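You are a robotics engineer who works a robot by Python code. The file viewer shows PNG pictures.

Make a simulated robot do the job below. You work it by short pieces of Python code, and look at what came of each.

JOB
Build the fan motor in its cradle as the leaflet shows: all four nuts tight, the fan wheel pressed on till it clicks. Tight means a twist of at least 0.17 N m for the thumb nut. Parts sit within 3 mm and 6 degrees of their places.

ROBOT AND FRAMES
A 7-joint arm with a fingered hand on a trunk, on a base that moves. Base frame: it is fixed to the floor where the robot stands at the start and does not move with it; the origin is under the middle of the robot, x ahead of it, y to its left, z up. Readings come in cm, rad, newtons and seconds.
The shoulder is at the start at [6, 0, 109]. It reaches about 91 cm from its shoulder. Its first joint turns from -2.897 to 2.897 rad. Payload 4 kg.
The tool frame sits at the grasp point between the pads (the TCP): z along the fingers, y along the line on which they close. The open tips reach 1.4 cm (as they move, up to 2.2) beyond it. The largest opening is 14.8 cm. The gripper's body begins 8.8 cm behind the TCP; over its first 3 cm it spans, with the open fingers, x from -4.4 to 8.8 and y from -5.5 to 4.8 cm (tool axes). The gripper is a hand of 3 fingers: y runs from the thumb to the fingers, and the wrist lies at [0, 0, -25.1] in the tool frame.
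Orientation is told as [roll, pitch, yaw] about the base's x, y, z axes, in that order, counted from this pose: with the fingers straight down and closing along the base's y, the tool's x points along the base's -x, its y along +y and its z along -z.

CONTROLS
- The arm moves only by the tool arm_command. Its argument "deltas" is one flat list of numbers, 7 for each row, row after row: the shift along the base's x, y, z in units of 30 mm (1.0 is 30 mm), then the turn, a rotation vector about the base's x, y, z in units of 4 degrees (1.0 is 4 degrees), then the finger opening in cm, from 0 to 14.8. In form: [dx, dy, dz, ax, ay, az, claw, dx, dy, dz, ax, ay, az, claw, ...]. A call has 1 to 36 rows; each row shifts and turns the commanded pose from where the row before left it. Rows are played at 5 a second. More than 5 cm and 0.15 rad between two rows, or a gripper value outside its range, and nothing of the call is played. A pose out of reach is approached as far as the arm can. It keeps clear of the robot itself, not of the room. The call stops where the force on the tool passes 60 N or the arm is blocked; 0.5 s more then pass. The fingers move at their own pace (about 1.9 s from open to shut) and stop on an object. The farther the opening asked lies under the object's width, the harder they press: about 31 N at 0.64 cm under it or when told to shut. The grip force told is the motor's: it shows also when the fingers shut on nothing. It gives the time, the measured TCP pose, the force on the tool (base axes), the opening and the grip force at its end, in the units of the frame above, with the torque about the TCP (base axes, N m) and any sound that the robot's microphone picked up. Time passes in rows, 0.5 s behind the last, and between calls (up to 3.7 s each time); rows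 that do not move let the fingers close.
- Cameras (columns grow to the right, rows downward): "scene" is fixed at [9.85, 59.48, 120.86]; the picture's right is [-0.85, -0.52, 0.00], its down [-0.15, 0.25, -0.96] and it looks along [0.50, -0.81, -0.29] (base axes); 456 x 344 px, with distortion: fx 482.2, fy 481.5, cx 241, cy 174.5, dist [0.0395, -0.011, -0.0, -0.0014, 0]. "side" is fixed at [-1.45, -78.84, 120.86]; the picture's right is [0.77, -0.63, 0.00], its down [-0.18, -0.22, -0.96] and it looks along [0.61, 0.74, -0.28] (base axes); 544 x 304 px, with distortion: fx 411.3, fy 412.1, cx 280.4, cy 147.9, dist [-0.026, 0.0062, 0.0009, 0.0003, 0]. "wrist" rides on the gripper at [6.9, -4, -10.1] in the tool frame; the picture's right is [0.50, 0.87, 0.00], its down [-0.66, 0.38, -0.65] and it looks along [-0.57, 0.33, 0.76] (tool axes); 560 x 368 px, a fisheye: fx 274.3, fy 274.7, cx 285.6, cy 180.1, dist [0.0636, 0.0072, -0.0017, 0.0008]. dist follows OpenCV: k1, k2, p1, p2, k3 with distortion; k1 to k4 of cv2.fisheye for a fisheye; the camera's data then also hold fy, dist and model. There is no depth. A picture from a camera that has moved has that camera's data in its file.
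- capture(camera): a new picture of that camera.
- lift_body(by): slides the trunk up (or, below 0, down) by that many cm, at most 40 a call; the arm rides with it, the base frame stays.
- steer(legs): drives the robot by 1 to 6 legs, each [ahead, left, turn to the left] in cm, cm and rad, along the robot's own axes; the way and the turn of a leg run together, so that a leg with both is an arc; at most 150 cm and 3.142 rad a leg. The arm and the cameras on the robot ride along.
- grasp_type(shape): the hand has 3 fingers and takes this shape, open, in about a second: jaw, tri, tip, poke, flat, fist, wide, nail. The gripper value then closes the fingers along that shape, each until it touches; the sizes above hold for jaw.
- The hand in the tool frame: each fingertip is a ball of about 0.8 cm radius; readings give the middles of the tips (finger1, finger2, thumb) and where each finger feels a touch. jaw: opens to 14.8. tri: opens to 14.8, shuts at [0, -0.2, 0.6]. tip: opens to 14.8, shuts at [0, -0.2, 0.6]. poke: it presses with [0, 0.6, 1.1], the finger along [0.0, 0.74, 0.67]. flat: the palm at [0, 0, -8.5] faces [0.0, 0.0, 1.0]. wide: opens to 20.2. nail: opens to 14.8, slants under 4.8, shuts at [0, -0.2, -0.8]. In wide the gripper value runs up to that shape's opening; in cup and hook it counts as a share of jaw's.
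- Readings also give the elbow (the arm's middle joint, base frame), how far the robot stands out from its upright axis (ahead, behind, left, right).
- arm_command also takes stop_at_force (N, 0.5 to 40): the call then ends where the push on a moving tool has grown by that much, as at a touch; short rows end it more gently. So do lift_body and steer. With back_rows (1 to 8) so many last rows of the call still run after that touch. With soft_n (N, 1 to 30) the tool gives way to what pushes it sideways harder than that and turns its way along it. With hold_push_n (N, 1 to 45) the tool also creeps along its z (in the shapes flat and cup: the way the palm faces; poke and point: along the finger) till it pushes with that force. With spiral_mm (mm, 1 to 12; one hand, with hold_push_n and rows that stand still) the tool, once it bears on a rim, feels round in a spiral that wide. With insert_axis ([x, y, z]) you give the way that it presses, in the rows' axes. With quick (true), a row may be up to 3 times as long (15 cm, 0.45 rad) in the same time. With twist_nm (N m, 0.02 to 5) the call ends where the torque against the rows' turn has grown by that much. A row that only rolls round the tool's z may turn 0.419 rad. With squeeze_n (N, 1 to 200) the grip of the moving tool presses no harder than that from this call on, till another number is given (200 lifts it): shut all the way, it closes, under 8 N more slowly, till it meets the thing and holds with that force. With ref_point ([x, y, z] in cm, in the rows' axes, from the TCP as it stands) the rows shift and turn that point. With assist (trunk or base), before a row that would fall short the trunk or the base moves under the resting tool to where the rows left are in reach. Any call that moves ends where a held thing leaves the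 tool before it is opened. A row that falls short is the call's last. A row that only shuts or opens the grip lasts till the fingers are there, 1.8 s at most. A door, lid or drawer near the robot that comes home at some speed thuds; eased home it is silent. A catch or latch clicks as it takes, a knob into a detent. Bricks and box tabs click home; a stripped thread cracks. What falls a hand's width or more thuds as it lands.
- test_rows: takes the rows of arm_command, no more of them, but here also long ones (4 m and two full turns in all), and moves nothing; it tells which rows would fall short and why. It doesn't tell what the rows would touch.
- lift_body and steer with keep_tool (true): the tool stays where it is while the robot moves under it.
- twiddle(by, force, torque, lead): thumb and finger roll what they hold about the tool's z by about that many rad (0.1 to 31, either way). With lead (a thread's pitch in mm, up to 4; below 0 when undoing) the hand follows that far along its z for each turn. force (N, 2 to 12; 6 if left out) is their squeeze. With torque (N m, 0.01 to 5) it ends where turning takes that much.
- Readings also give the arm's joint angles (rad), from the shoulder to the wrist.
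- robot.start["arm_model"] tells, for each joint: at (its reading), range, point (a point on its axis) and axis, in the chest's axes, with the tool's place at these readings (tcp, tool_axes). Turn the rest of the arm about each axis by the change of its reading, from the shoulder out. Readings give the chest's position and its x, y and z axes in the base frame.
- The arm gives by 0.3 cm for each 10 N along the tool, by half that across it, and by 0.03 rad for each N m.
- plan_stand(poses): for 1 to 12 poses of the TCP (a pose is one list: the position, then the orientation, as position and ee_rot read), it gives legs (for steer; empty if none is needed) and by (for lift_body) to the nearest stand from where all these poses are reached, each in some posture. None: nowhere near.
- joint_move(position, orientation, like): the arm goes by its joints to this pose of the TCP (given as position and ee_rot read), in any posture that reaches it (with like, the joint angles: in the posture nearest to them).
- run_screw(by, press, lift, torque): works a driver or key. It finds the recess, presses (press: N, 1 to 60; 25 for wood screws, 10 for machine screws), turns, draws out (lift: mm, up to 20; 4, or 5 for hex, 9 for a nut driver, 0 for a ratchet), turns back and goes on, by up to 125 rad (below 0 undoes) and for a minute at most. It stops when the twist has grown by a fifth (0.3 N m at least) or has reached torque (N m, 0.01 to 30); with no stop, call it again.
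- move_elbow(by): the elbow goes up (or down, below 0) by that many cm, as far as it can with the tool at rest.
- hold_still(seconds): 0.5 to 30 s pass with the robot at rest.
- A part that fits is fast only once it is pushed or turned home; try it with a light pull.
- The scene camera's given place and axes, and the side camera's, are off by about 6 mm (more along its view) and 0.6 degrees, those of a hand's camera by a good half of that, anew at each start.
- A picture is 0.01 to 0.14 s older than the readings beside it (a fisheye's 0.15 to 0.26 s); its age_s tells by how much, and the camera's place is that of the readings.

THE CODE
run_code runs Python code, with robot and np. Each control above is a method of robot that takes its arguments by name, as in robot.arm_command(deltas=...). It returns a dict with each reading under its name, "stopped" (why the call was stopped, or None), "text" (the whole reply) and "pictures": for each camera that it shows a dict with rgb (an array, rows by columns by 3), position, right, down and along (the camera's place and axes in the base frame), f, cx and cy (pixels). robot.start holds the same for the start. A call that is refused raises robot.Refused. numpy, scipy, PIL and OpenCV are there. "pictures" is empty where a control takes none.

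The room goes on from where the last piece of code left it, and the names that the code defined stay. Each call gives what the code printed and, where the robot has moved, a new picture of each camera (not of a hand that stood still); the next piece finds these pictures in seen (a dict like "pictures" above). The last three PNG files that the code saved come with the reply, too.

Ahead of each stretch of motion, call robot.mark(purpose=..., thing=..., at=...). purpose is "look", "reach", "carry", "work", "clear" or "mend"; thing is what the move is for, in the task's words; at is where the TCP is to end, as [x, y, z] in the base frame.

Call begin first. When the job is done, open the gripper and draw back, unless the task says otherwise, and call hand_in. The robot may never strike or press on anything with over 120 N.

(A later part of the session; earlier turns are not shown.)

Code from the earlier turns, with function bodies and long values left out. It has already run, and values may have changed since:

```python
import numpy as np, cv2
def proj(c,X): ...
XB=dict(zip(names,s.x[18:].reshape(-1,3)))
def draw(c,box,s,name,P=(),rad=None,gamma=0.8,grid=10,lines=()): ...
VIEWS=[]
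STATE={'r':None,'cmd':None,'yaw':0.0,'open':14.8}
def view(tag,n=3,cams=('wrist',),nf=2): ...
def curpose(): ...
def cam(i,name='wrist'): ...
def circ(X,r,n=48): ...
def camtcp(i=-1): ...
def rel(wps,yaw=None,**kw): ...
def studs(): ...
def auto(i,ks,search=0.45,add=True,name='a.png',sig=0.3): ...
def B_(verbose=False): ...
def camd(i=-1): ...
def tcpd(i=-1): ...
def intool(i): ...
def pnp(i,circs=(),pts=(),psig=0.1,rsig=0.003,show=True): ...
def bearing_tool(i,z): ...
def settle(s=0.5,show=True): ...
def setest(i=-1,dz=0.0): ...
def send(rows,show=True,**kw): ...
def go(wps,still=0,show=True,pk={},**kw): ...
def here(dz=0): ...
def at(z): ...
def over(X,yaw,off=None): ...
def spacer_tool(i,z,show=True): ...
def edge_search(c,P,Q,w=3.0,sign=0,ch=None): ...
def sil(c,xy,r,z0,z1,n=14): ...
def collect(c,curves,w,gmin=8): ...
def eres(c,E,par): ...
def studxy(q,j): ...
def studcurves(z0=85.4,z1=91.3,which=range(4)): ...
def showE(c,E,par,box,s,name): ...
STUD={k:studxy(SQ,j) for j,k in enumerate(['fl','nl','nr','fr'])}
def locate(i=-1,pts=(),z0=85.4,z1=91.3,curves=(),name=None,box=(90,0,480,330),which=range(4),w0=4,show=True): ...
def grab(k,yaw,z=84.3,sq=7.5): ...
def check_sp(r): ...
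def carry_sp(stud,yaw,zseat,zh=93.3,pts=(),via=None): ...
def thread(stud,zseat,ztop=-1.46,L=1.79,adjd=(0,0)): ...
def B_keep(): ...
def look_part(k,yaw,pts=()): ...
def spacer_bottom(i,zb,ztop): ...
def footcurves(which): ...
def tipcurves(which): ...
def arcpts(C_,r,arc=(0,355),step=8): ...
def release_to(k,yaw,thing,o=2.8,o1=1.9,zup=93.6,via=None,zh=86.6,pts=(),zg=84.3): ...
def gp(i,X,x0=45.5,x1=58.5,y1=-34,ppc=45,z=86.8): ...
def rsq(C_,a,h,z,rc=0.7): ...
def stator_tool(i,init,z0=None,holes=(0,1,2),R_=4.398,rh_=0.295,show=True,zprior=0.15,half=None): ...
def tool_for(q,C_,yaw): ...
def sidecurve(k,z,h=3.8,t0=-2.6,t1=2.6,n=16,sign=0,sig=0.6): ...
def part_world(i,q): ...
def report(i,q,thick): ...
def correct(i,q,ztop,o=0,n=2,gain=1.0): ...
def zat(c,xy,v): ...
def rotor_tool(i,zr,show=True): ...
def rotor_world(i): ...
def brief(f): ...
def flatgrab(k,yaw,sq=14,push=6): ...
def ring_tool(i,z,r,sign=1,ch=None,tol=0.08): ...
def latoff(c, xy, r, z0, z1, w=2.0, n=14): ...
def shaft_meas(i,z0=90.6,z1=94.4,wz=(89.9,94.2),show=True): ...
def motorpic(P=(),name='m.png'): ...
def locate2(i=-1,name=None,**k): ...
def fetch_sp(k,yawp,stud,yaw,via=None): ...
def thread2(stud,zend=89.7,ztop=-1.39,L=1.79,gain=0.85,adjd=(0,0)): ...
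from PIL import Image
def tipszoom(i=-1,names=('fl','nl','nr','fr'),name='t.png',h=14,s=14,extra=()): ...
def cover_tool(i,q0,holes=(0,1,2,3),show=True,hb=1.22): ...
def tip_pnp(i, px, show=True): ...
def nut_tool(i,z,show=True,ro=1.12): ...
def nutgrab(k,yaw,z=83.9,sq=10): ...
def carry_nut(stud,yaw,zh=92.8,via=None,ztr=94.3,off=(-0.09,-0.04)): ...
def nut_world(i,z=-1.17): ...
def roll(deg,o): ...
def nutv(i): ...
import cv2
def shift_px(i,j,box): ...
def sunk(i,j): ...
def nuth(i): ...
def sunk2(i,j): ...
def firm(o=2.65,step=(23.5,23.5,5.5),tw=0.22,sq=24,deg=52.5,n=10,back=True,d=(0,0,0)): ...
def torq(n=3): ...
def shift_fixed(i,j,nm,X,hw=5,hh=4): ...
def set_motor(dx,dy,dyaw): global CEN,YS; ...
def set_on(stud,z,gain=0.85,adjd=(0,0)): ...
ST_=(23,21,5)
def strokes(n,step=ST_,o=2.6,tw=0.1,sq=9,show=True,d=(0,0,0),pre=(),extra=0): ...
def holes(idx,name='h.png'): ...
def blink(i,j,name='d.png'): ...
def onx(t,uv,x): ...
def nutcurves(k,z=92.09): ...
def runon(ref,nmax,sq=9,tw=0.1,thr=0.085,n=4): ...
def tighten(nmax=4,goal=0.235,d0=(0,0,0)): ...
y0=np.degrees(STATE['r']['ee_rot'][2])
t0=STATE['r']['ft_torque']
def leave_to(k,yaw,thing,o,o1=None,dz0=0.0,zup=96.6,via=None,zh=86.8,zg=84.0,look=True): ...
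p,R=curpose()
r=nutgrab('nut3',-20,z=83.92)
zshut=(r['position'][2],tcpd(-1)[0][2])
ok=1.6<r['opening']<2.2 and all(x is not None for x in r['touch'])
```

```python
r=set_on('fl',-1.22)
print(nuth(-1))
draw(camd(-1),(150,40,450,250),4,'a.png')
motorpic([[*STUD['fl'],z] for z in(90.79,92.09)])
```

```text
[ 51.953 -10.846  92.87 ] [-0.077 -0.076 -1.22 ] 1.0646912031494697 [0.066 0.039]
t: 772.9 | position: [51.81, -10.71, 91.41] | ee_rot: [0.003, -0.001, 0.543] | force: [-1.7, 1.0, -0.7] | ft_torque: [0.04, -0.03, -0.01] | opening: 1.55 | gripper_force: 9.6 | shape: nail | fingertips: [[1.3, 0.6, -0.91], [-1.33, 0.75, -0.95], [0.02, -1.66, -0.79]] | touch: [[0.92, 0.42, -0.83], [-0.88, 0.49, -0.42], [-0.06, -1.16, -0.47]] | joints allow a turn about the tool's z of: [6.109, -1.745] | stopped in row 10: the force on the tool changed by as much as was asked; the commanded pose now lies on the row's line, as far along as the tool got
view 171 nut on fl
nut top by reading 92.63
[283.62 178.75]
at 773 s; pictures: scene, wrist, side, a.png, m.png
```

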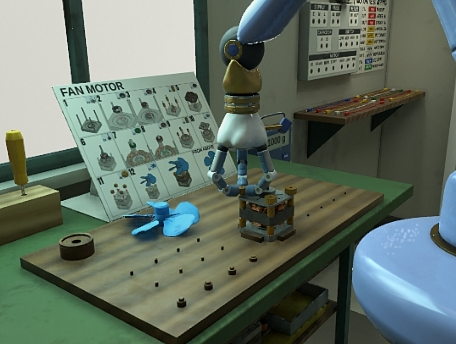

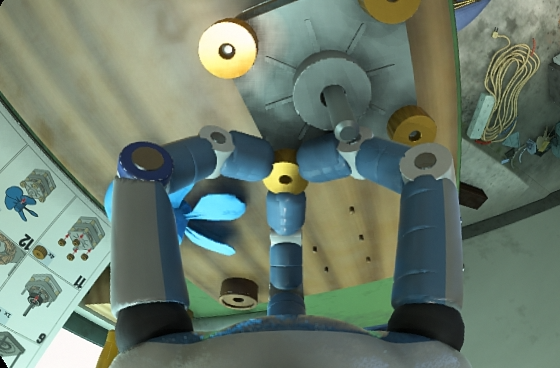

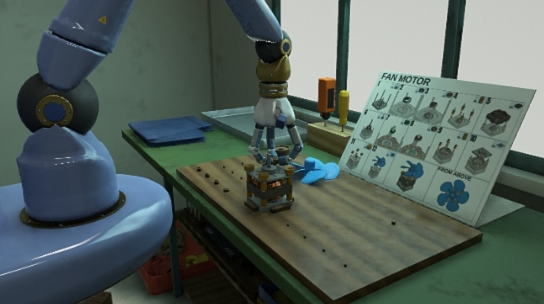

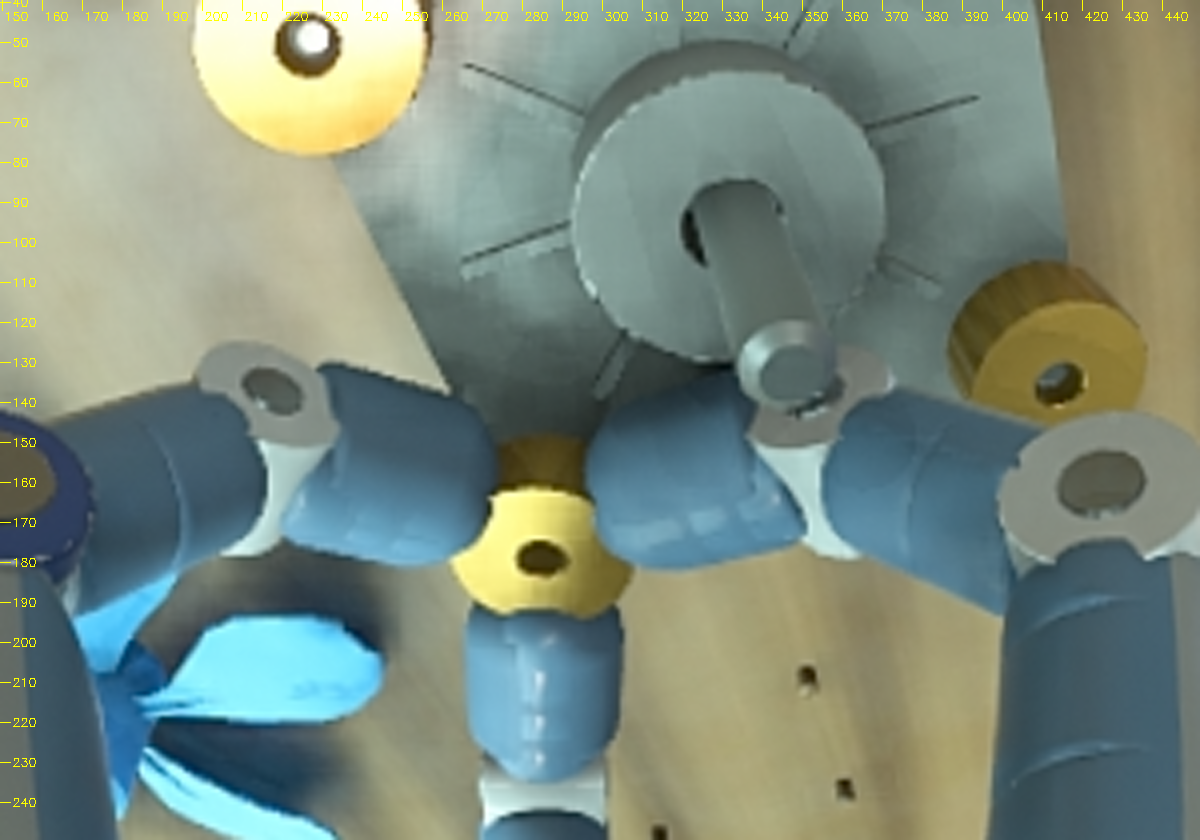

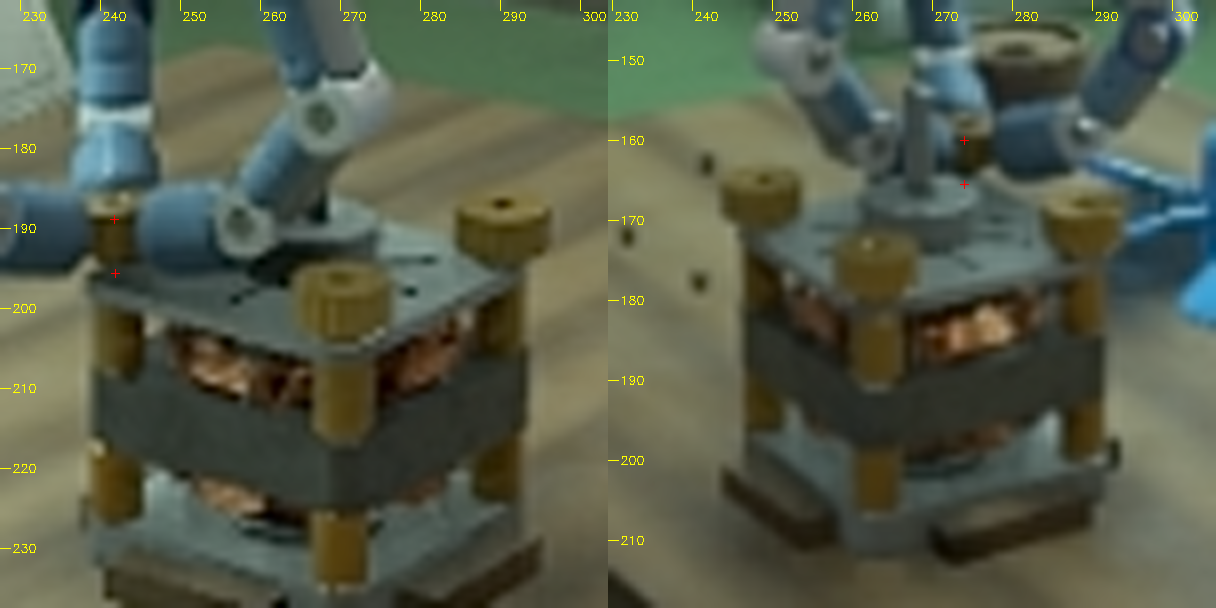

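```python
robot.mark(purpose='work',thing='thumb nut',at=[51.85,-10.73,91.0])
r=strokes(3,d=(0.04,-0.025,-0.3),tw=0.13,pre=[roll(-s,0) for s in ST_]+[[0]*7])
view('strokes fl',3); REF=len(VIEWS)-1; print(nuth(REF))
def runon(nmax,sq=9,tw=0.13,thr=0.085,n=4):
    r=STATE['r']
    for k in range(nmax):
        F=np.array(r['force'][:2]); d=np.clip(0.012*F,-0.05,0.05) if np.linalg.norm(F)>2 else np.zeros(2)
        r=strokes(n,show=False,d=(d[0],d[1],0),sq=sq,tw=tw); view('strokes',3)
        print(r['t'],r['position'],r['ee_rot'],'F',r['force'],'T',r['ft_torque'],r['opening'],r['stopped'],nuth(-1))
        if r['stopped'] or r['ft_torque'][2]>thr: break
    return r
if not r['stopped']: r=runon(2)
draw(camd(-1),(150,40,450,250),4,'a.png')
```

```text
t: 783.8 | position: [52.09, -10.74, 91.15] | ee_rot: [0.003, -0.002, -0.312] | force: [-0.4, -1.5, 0.3] | ft_torque: [0.01, 0.02, -0.02] | opening: 1.76 | gripper_force: 8.9 | shape: nail | fingertips: [[1.47, 0.87, -0.91], [-1.33, 0.75, -0.95], [0.0, -1.65, -0.8]] | touch: [[0.98, 0.58, -0.88], [-0.87, 0.5, -0.95], [0.0, -1.01, -0.79]] | joints allow a turn about the tool's z of: [5.236, -2.618]
view 172 strokes fl
[288.16 180.63]
view 173 strokes
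796.2 [52.1, -10.75, 91.2] [0.003, 0.0, -0.314] F [-0.4, -1.5, -0.2] T [0.02, 0.05, 0.0] 1.71 None [288.61 179.83]
view 174 strokes
809.7 [52.01, -10.75, 91.08] [0.0, -0.005, -0.314] F [-2.8, -2.0, 0.3] T [0.05, -0.01, 0.03] 1.72 None [289.42 179.68]
at 810 s; pictures: scene, wrist, side, a.png
```

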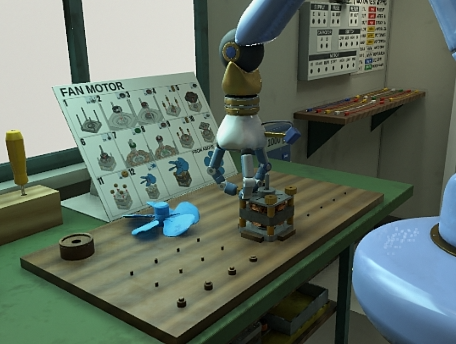

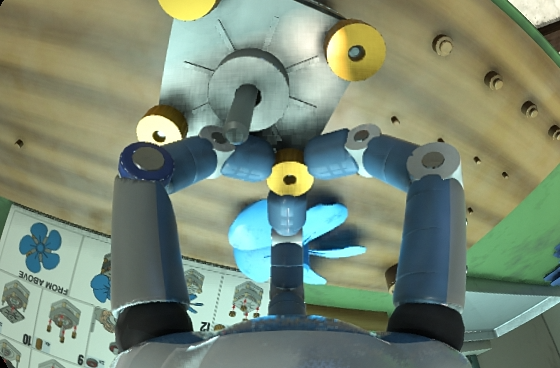

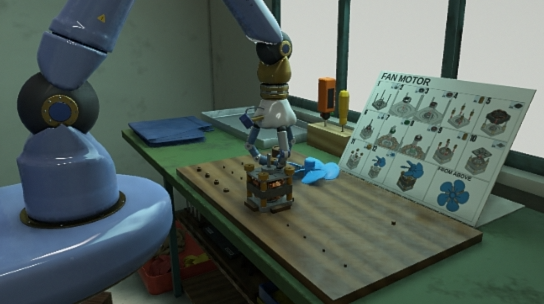

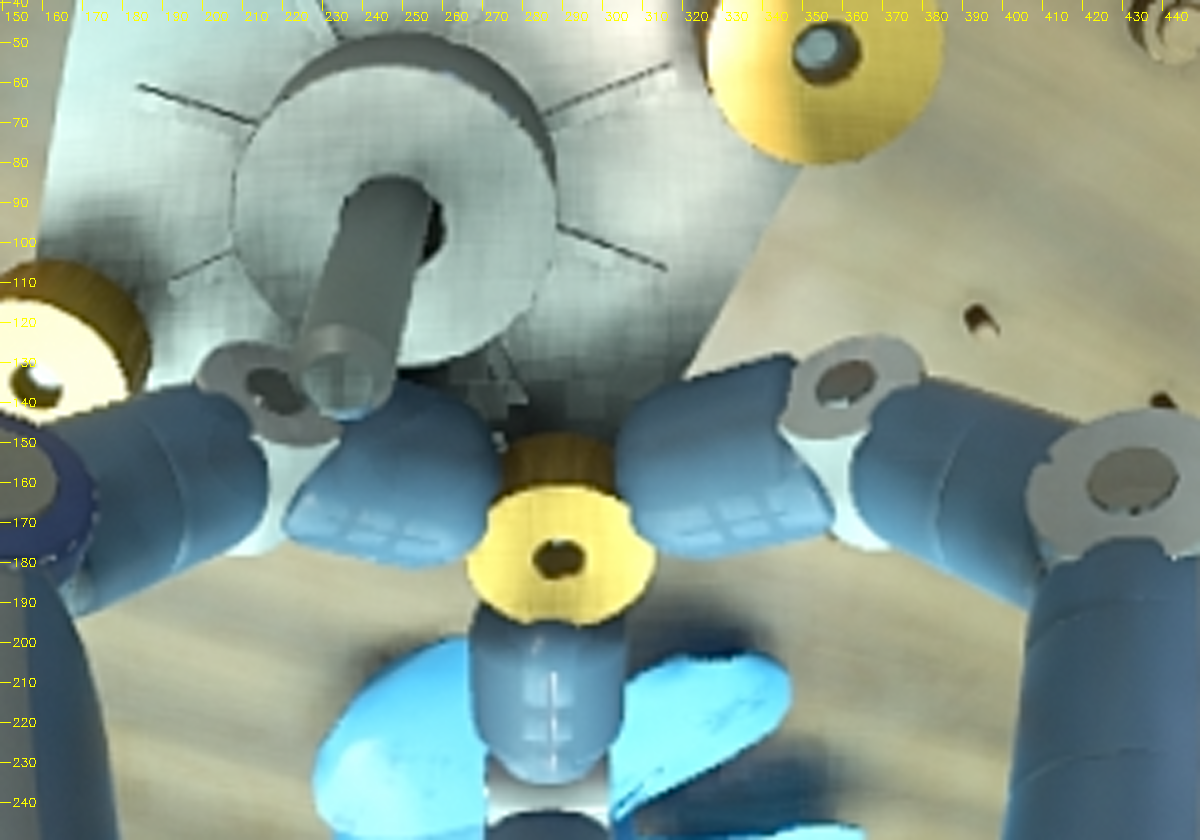

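```python
r=strokes(4,d=(-0.03,0.02,-0.1),tw=0.13); view('strokes',3); print(nuth(-1))
if not r['stopped']: r=runon(3)
holes([125,140,142,143,160,161,162]+list(range(REF,len(VIEWS))))
draw(camd(-1),(150,40,450,250),4,'a.png')
```

```text
t: 822.2 | position: [52.03, -10.68, 91.0] | ee_rot: [0.001, 0.0, -0.312] | force: [-2.1, -0.9, -0.1] | ft_torque: [0.02, -0.02, 0.04] | opening: 1.73 | gripper_force: 9.2 | shape: nail | fingertips: [[1.45, 0.72, -0.81], [-1.27, 0.7, -0.84], [0.02, -1.69, -0.75]] | touch: [[1.02, 0.46, -0.85], [-0.83, 0.4, -0.83], [0.05, -1.11, -0.88]] | joints allow a turn about the tool's z of: [5.236, -2.618]
view 175 strokes
[288.17 179.28]
view 176 strokes
834.5 [51.85, -10.75, 91.01] [0.001, -0.004, -0.313] F [-0.7, -0.5, -0.2] T [-0.02, 0.01, 0.02] 1.81 None [286.76 181.42]
view 177 strokes
846.9 [51.83, -10.79, 91.01] [0.001, -0.001, -0.307] F [-0.7, -1.4, 0.6] T [0.01, 0.03, 0.0] 1.79 None [287.72 181.52]
view 178 strokes
859.6 [51.8, -10.76, 91.06] [0.0, -0.003, -0.308] F [-0.4, -0.9, 0.7] T [-0.02, 0.0, 0.01] 1.78 None [286.86 180.58]
at 860 s; pictures: scene, wrist, side, h.png, a.png
```

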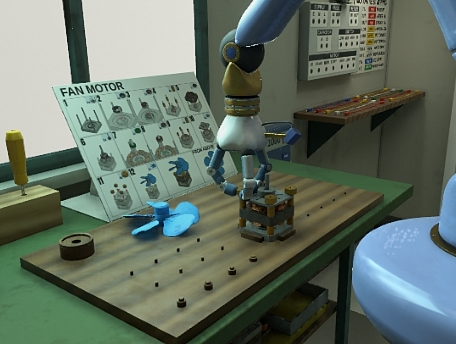

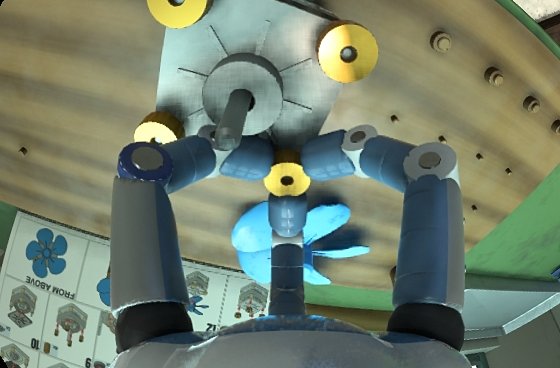

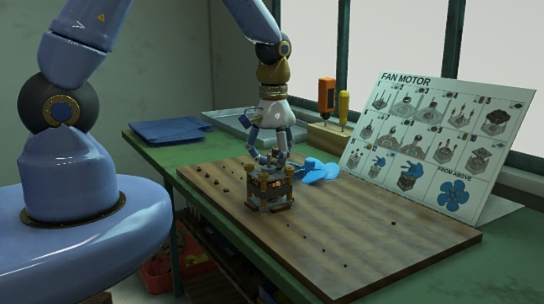

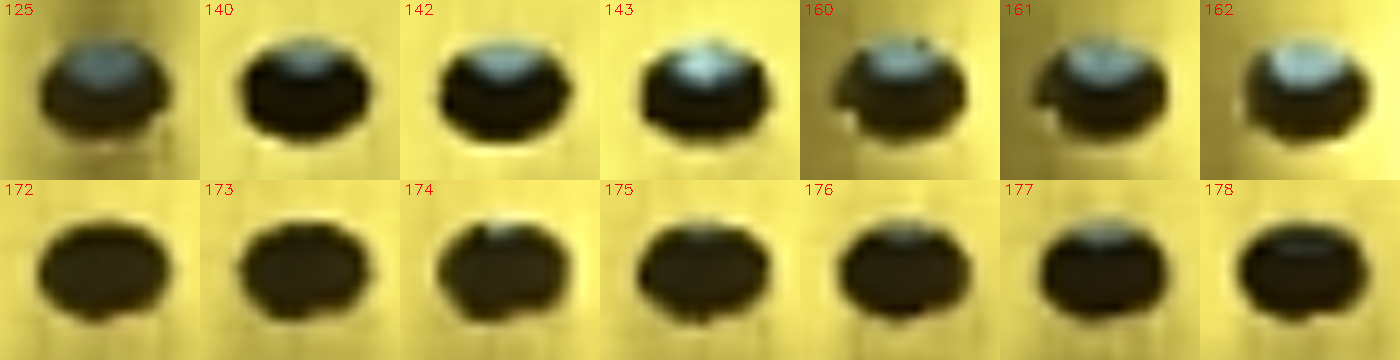

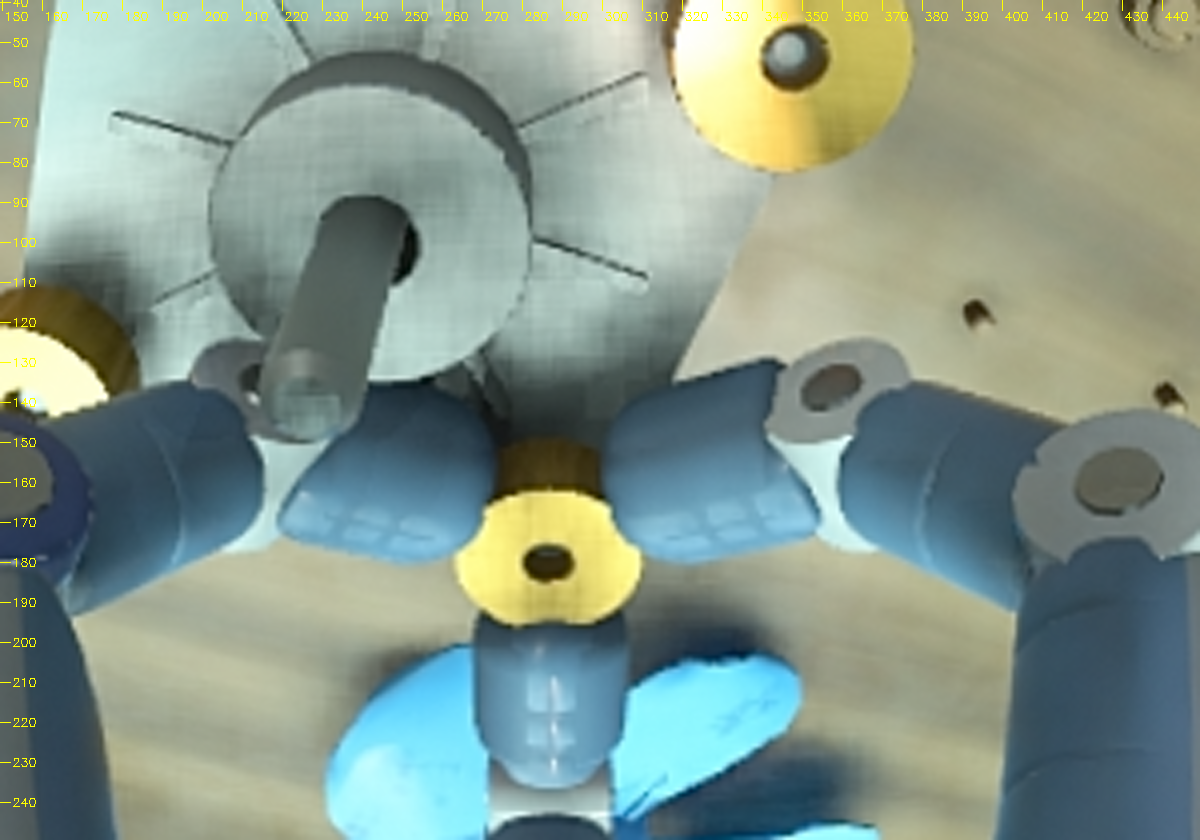

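```python
r=runon(3,sq=18,thr=0.075)
holes([125,140,142,143,160,161,162]+list(range(177,len(VIEWS))))
draw(camd(-1),(150,40,450,250),4,'a.png')
```

```text
view 179 strokes
871.9 [51.85, -10.79, 91.0] [0.0, 0.002, -0.306] F [-0.3, -0.6, 0.2] T [-0.01, 0.03, 0.01] 1.72 None [287.7  180.35]
view 180 strokes
884.1 [51.83, -10.77, 90.97] [-0.005, -0.001, -0.308] F [0.2, -0.6, 0.4] T [-0.04, 0.01, 0.02] 1.77 None [287.33 180.13]
view 181 strokes
897.0 [52.05, -10.81, 90.88] [0.001, -0.002, -0.31] F [0.1, -1.8, -0.1] T [0.02, 0.04, 0.03] 1.77 None [288.79 177.86]
at 897 s; pictures: scene, wrist, side, h.png, a.png
```

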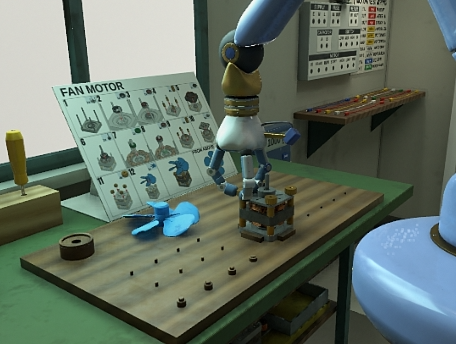

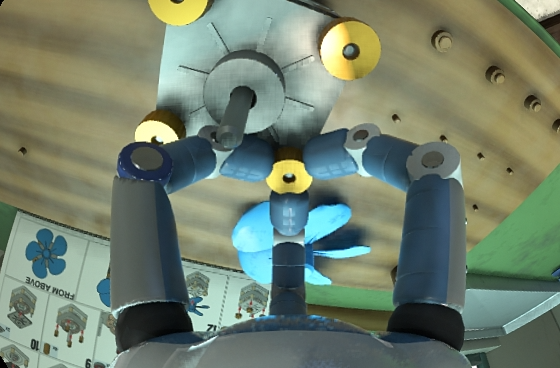

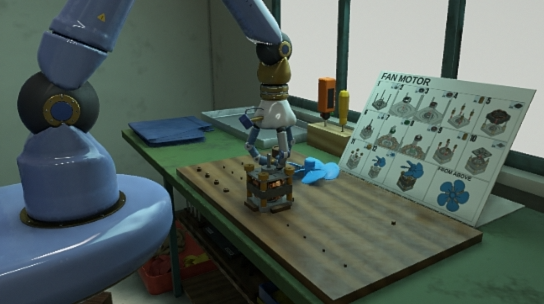

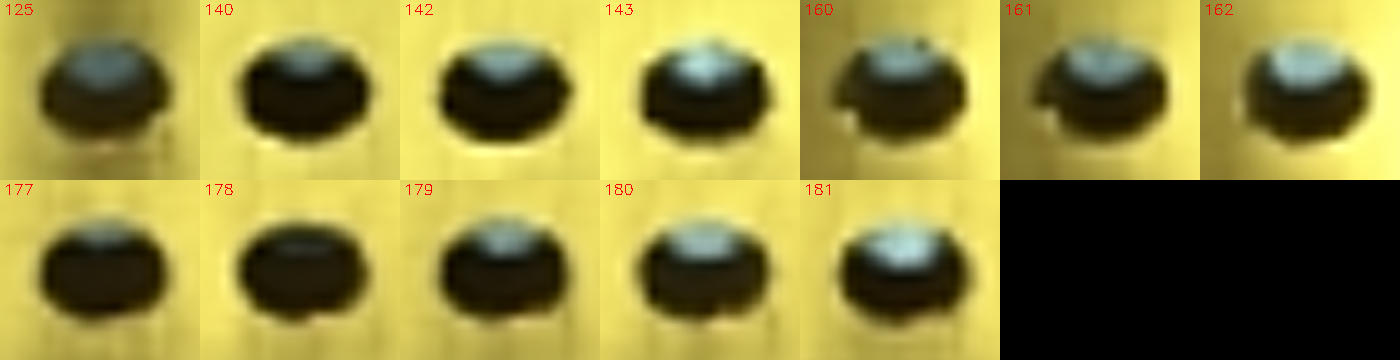

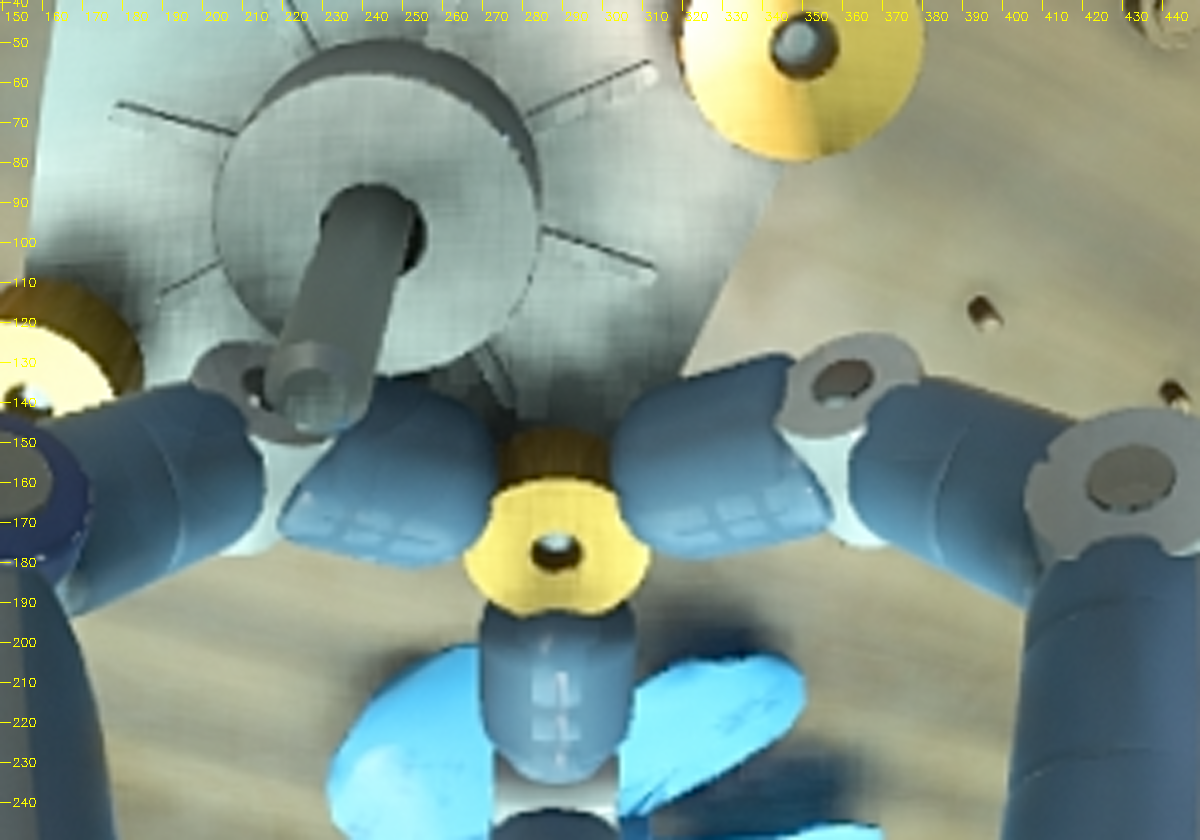

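```python
def tighten(nmax=4,goal=0.245,d0=(0,0,0),sq=26):
    d=d0
    for k in range(nmax):
        r=firm(o=2.6,step=ST_,deg=49,sq=sq,tw=0.25,n=10,d=d); d=(0,0,0)
        last=r['ft_torque'][2]
        if last>=goal or r['stopped']: break
    send([[0,0,0,0,0,0,2.6]],False)
    return last
tq=tighten(nmax=4,d0=(-0.03,0.0,0)); print(tq)
view('fl done',3,cams=('wrist','side','scene'))
draw(camd(-2),(150,40,450,250),4,'a.png')
motorpic([[*STUD[k],92.09] for k in STUD])
```

```text
t: 903.3 | position: [52.07, -10.76, 90.8] | ee_rot: [0.003, -0.002, -0.305] | force: [0.3, -2.3, 1.1] | ft_torque: [0.02, 0.06, 0.23] | opening: 1.7 | gripper_force: 25.4 | shape: nail | fingertips: [[1.49, 0.7, -0.88], [-1.2, 0.78, -0.86], [-0.03, -1.57, -0.94]] | touch: [[1.06, 0.42, -0.9], [-0.8, 0.5, -0.75], [0.15, -1.07, -0.96]] | joints allow a turn about the tool's z of: [5.236, -2.618]
view 182 firm
t: 908.5 | position: [51.95, -10.81, 90.86] | ee_rot: [0.009, -0.008, 0.089] | force: [-1.0, -0.1, 0.1] | ft_torque: [0.05, -0.12, 0.21] | opening: 1.62 | gripper_force: 26.4 | shape: nail | fingertips: [[1.46, 0.6, -0.84], [-1.22, 0.94, -0.94], [-0.03, -1.57, -0.94]] | touch: [[1.03, 0.43, -0.79], [-0.83, 0.3, -0.45], [0.08, -1.02, -0.9]] | joints allow a turn about the tool's z of: [5.585, -2.269] | stopped in row 6: the torque grew by the amount asked; the commanded pose is now the measured one
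view 183 firm
0.21
view 184 fl done
at 910 s; pictures: scene, wrist, side, a.png, m.png
```

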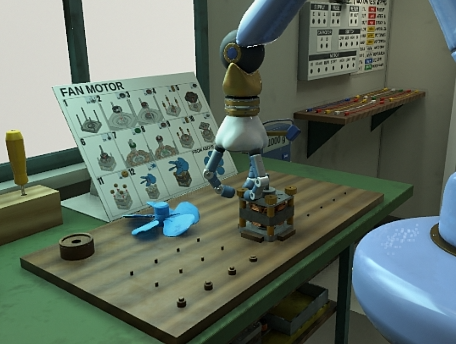

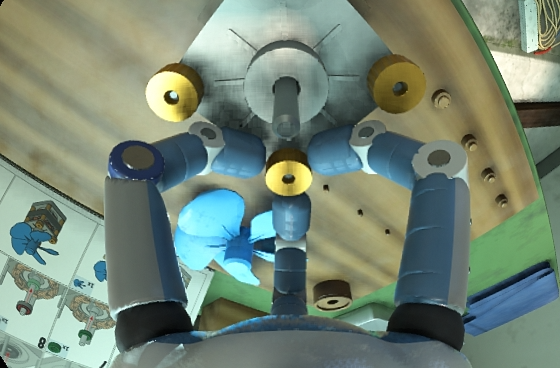

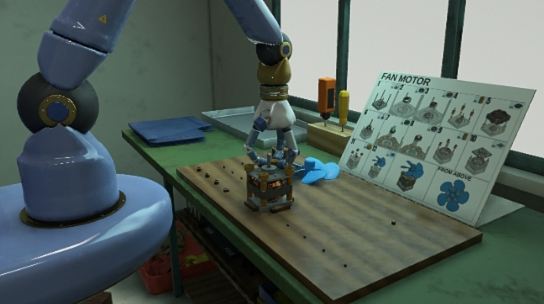

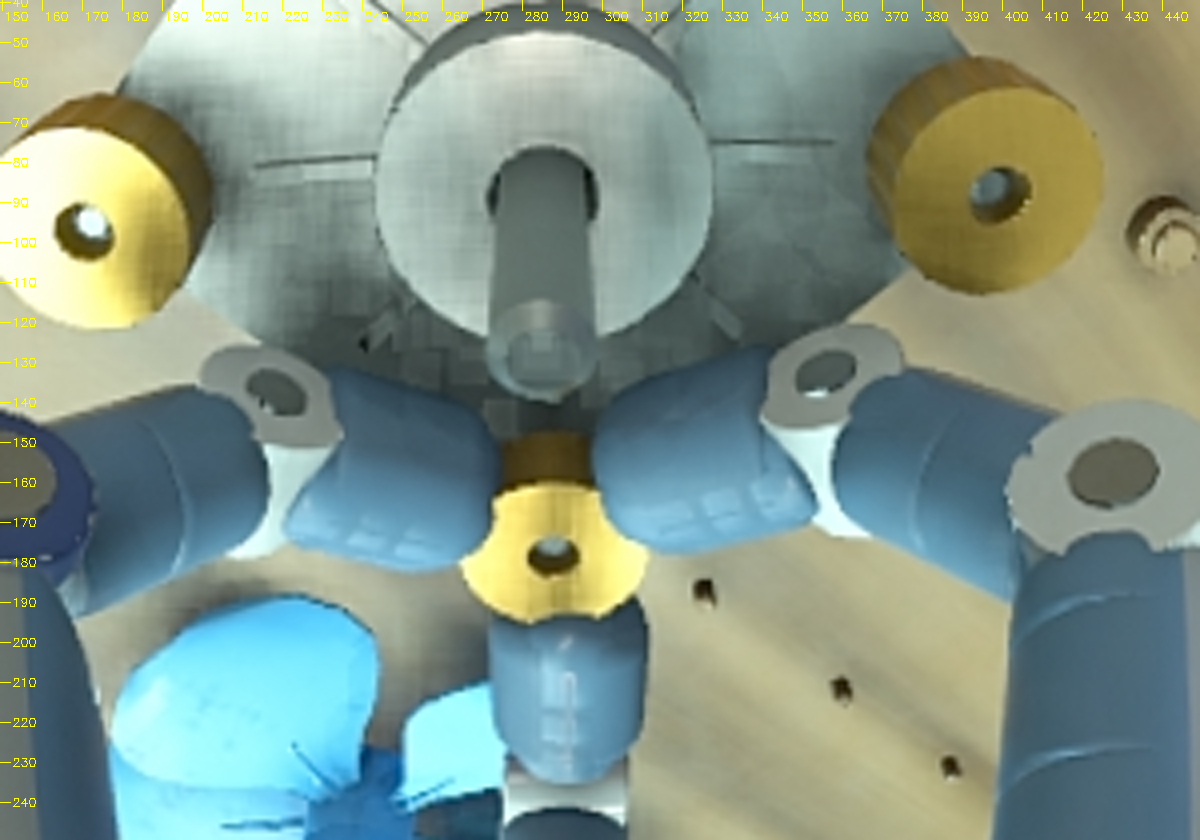

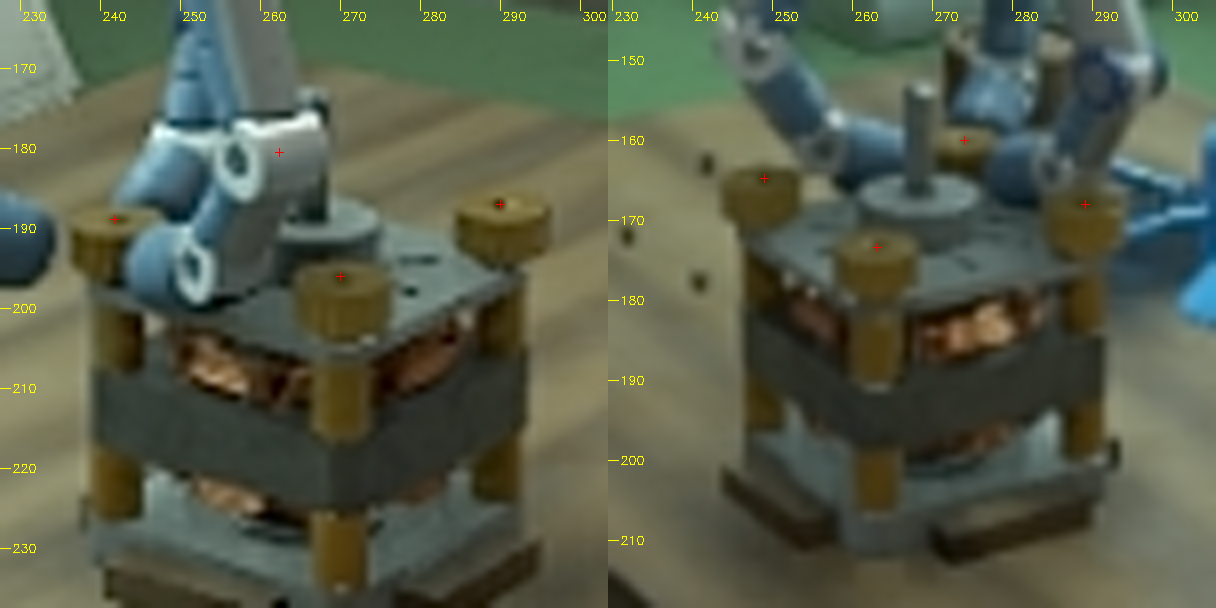

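```python
ims=[]
for nm in('scene','side'):
    c=cam(168,nm);u=proj(c,np.array([[67.07,-6.0,86]]))[0]
    draw(c,(int(u[0])-42,int(u[1])-22,int(u[0])+42,int(u[1])+22),14,nm+'.png',P=[[67.07,-6.0,z] for z in(83.8,85,86,87,88)],gamma=0.9)
ims=[]
for i in(94,64,72,113):
    c=camd(i);u=proj(c,np.array([[67.07,-6.0,86]]))[0]
    draw(c,(int(u[0])-50,int(u[1])-45,int(u[0])+50,int(u[1])+45),7,'a.png',P=[[67.07,-6.0,z] for z in(83.8,85,86,87,88)],gamma=1.3)
    ims.append(np.array(Image.open('a.png').convert('RGB')))
Image.fromarray(np.concatenate([np.concatenate(ims[:2],1),np.concatenate(ims[2:],1)],0)).save('a.png')
```

```text
at 910 s; pictures: scene.png, side.png, a.png
```

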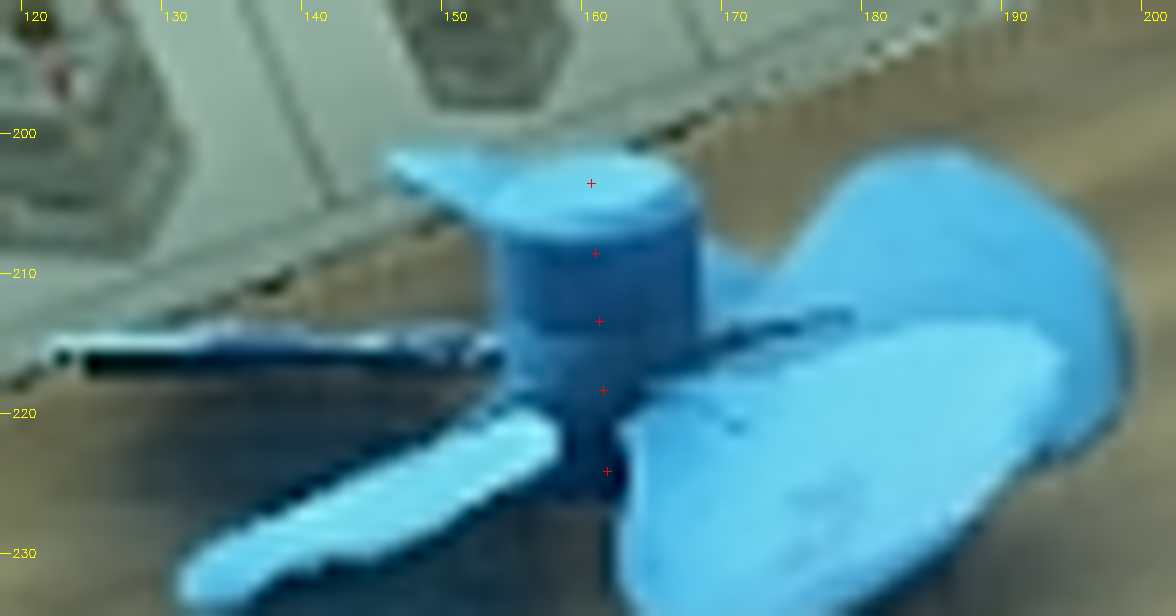

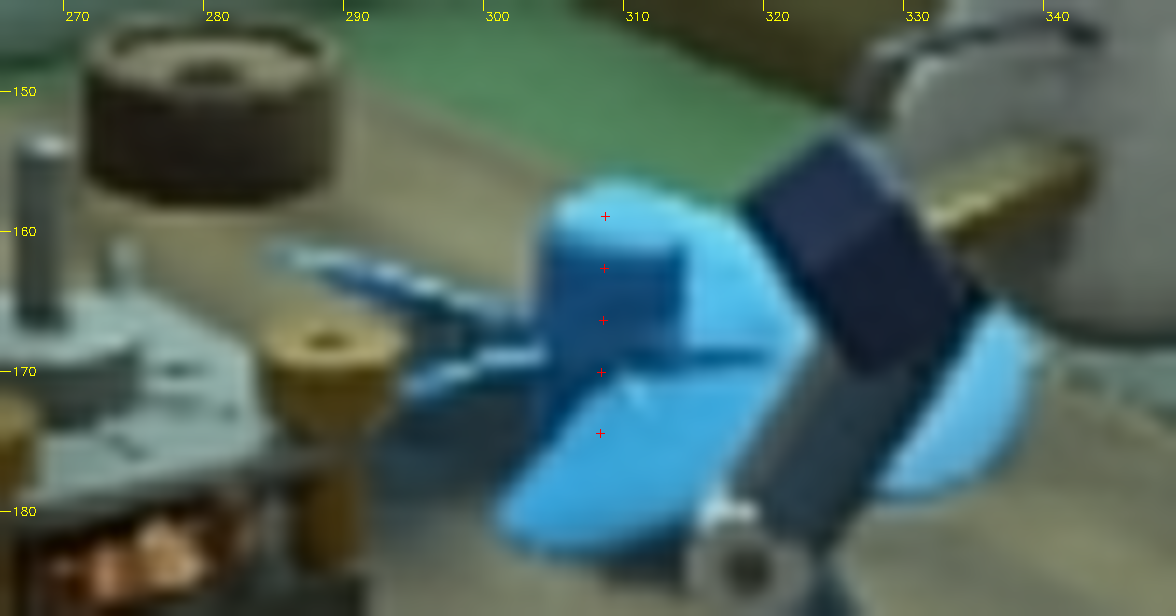

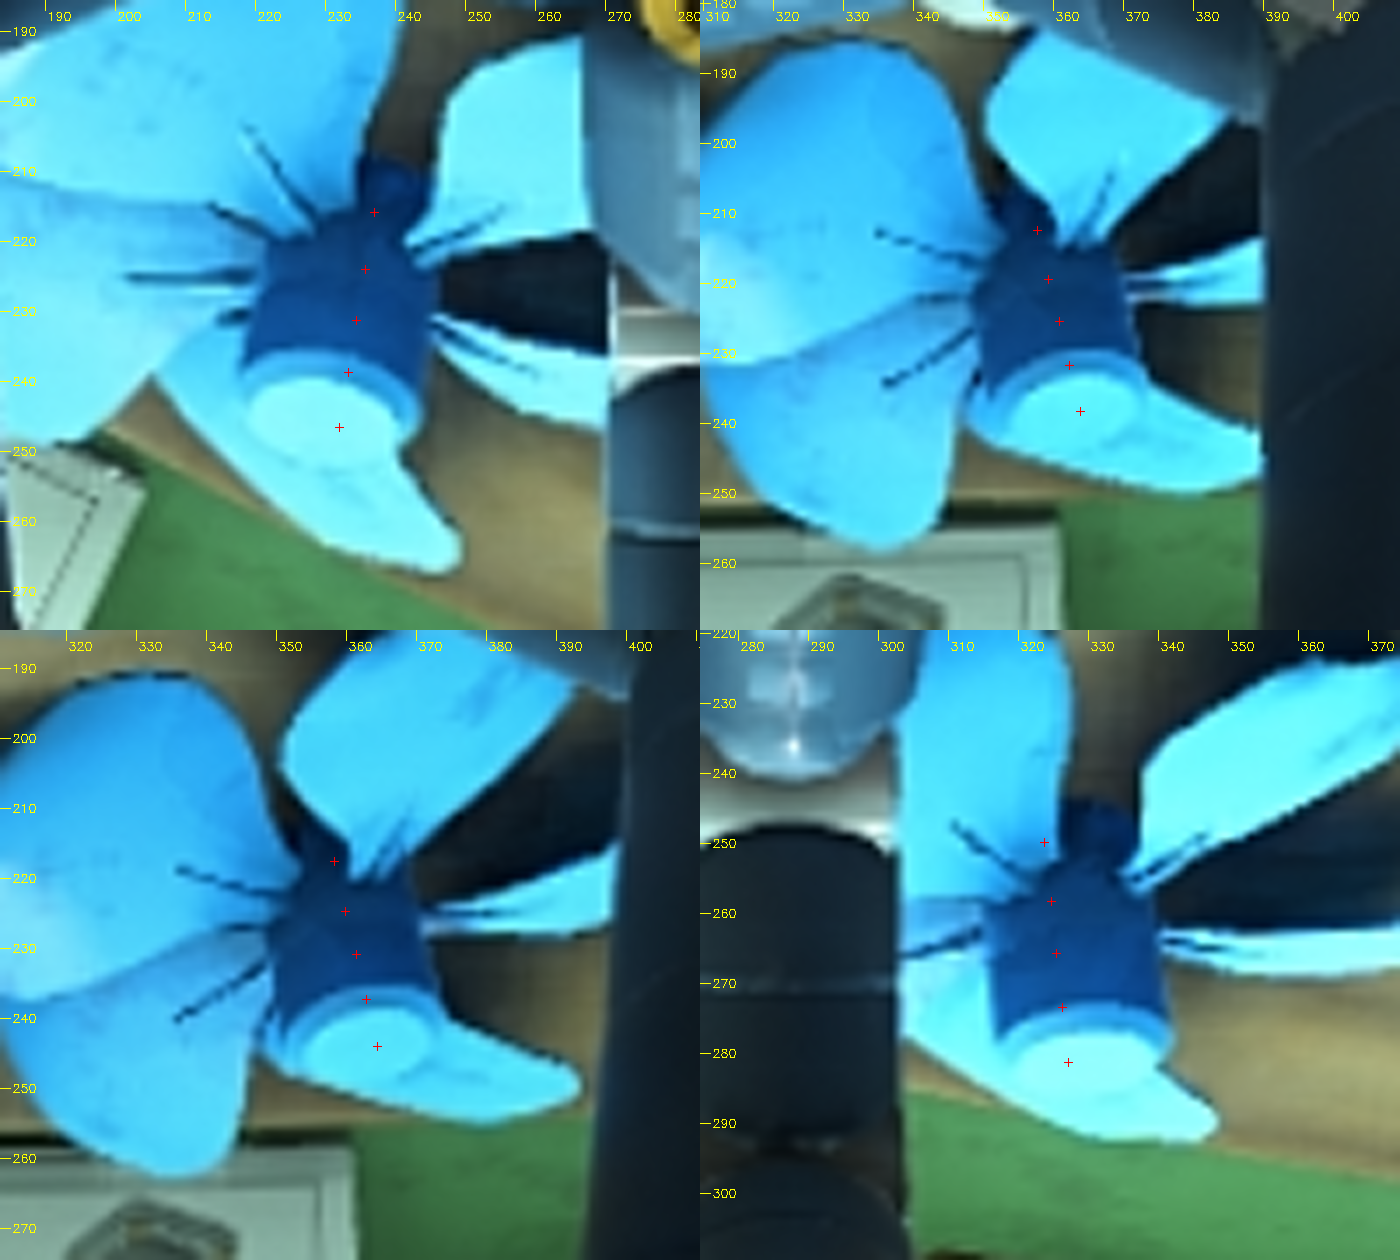

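```python
from scipy.optimize import minimize
def fanmask(im):
    im=im.astype(float); R_,G_,B_=im[...,0],im[...,1],im[...,2]
    fan=(B_>1.55*R_+10)&(B_>150)|((B_>3.2*R_)&(B_>60))|((B_>235)&(G_>225)&(R_<190))
    bg=(R_>0.85*B_)&(G_>=0.98*B_)
    return fan,bg
def fan_polys(m,C_=None,Rw=None):
    x,y,z0,th0,ph,rc,a,b,egg,rh_,zb,zt,rs,rt,zc=m
    t=np.linspace(0,2*np.pi,40,endpoint=False); out=[]
    rr=rc+a*np.cos(t); cc=b*np.sin(t)*(1+egg*np.cos(t))
    for k in range(5):
        A_=np.radians(th0+72*k); er=np.array([np.cos(A_),np.sin(A_),0]); et=np.array([-np.sin(A_),np.cos(A_),0])*np.cos(np.radians(ph))+np.array([0,0,np.sin(np.radians(ph))])
        out.append(np.array([0,0,z0-83.8])+rr[:,None]*er+cc[:,None]*et)
    cr=lambda r,z:np.c_[r*np.cos(t),r*np.sin(t),0*t+z-83.8]
    hull=[np.r_[cr(rh_,zb),cr(rh_,zt),cr(rt,zc)],np.r_[cr(rs,83.8),cr(rs,zb)]]
    T=lambda P:(P if Rw is None else P@Rw.T)+(np.array([x,y,83.8]) if C_ is None else C_)
    return [T(P) for P in out],[T(P) for P in hull]
def fan_render(c,m,box,S=3,C_=None,Rw=None):
    x0,y0,x1,y1=box; M=np.zeros(((y1-y0)*S,(x1-x0)*S),np.uint8); bl,hu=fan_polys(m,C_,Rw)
    f=lambda P:np.round(((proj(c,P)-[x0,y0]+0.5)*S-0.5)*16).astype(np.int32)
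    for P in bl:
        cv2.fillPoly(M,[f(P)],255,cv2.LINE_AA,4); cv2.fillPoly(M,[f(P+[0,0,0.1])],255,cv2.LINE_AA,4)
    for P in hu: cv2.fillConvexPoly(M,cv2.convexHull(f(P)),255,cv2.LINE_AA,4)
    return cv2.resize(M,(x1-x0,y1-y0),interpolation=cv2.INTER_AREA)/255.
FV=[]
for c in [cam(168,'scene'),cam(129,'side'),camd(94),camd(64),camd(72),camd(75),camd(78),camd(99),camd(89),camd(105)]:
    U=proj(c,np.r_[circ([67.07,-6,84],8,24),circ([67.07,-6,88],8,24)]); H,W=c['rgb'].shape[:2]
    box=(max(int(U[:,0].min()),0),max(int(U[:,1].min()),0),min(int(U[:,0].max()),W),min(int(U[:,1].max()),H))
    fan,bg=fanmask(c['rgb'][box[1]:box[3],box[0]:box[2]]); FV.append((c,box,fan,bg))
def fan_res(m):
    return np.concatenate([(cv2.GaussianBlur(fan_render(c,m,box),(0,0),0.8)-fan)[fan|bg] for c,box,fan,bg in FV])
best=[]
for ph in(-30,30):
    for th in range(0,72,8):
        m=np.array([67.07,-6,85.6,th,ph,4.2,3.0,2.4,0.1,1.35,85.2,87.6,0.7,1.05,87.95]); best.append(((fan_res(m)**2).sum(),m))
best.sort(key=lambda x:x[0]); print([(int(b[0]),b[1][3],b[1][4]) for b in best[:3]])
m=best[0][1]; sc=np.array([.1,.1,.1,2,2,.1,.1,.1,.05,.05,.1,.1,.05,.05,.1])
for it in range(12):
    r0=fan_res(m); J=np.stack([(fan_res(m+sc*0.5*e)-fan_res(m-sc*0.5*e)) for e in np.eye(len(m))],1)
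    dm=-np.linalg.solve(J.T@J+0.5*np.eye(len(m)),J.T@r0); m=m+np.clip(dm,-3,3)*sc
FM=m; print(np.round(m,2),(fan_res(m)**2).sum())
ims=[]
for c,box,fan,bg in FV[:8]:
    M=fan_render(c,m,box); im=np.clip(c['rgb'][box[1]:box[3],box[0]:box[2]],0,255).astype(np.uint8)
    s=340/max(im.shape[:2]); im=cv2.resize(im,None,fx=s,fy=s,interpolation=cv2.INTER_CUBIC); M=cv2.resize(M,im.shape[1::-1])
    cs,_=cv2.findContours((M>0.5).astype(np.uint8),cv2.RETR_LIST,cv2.CHAIN_APPROX_NONE); cv2.drawContours(im,cs,-1,(255,0,0),1)
    a=np.zeros((342,342,3),np.uint8); a[:im.shape[0],:im.shape[1]]=im; ims.append(a)
Image.fromarray(np.concatenate([np.concatenate(ims[:4],1),np.concatenate(ims[4:],1)],0)).save('a.png')
```

```text
[(21253, np.float64(32.0), np.float64(30.0)), (22111, np.float64(24.0), np.float64(30.0)), (24187, np.float64(40.0), np.float64(30.0))]
[67.38 -6.01 85.15 26.22 21.65  4.45  3.07  2.65  0.45  1.37 84.86 87.2   1.75  1.23 87.27] 14076.635359816812
at 910 s; pictures: a.png
```

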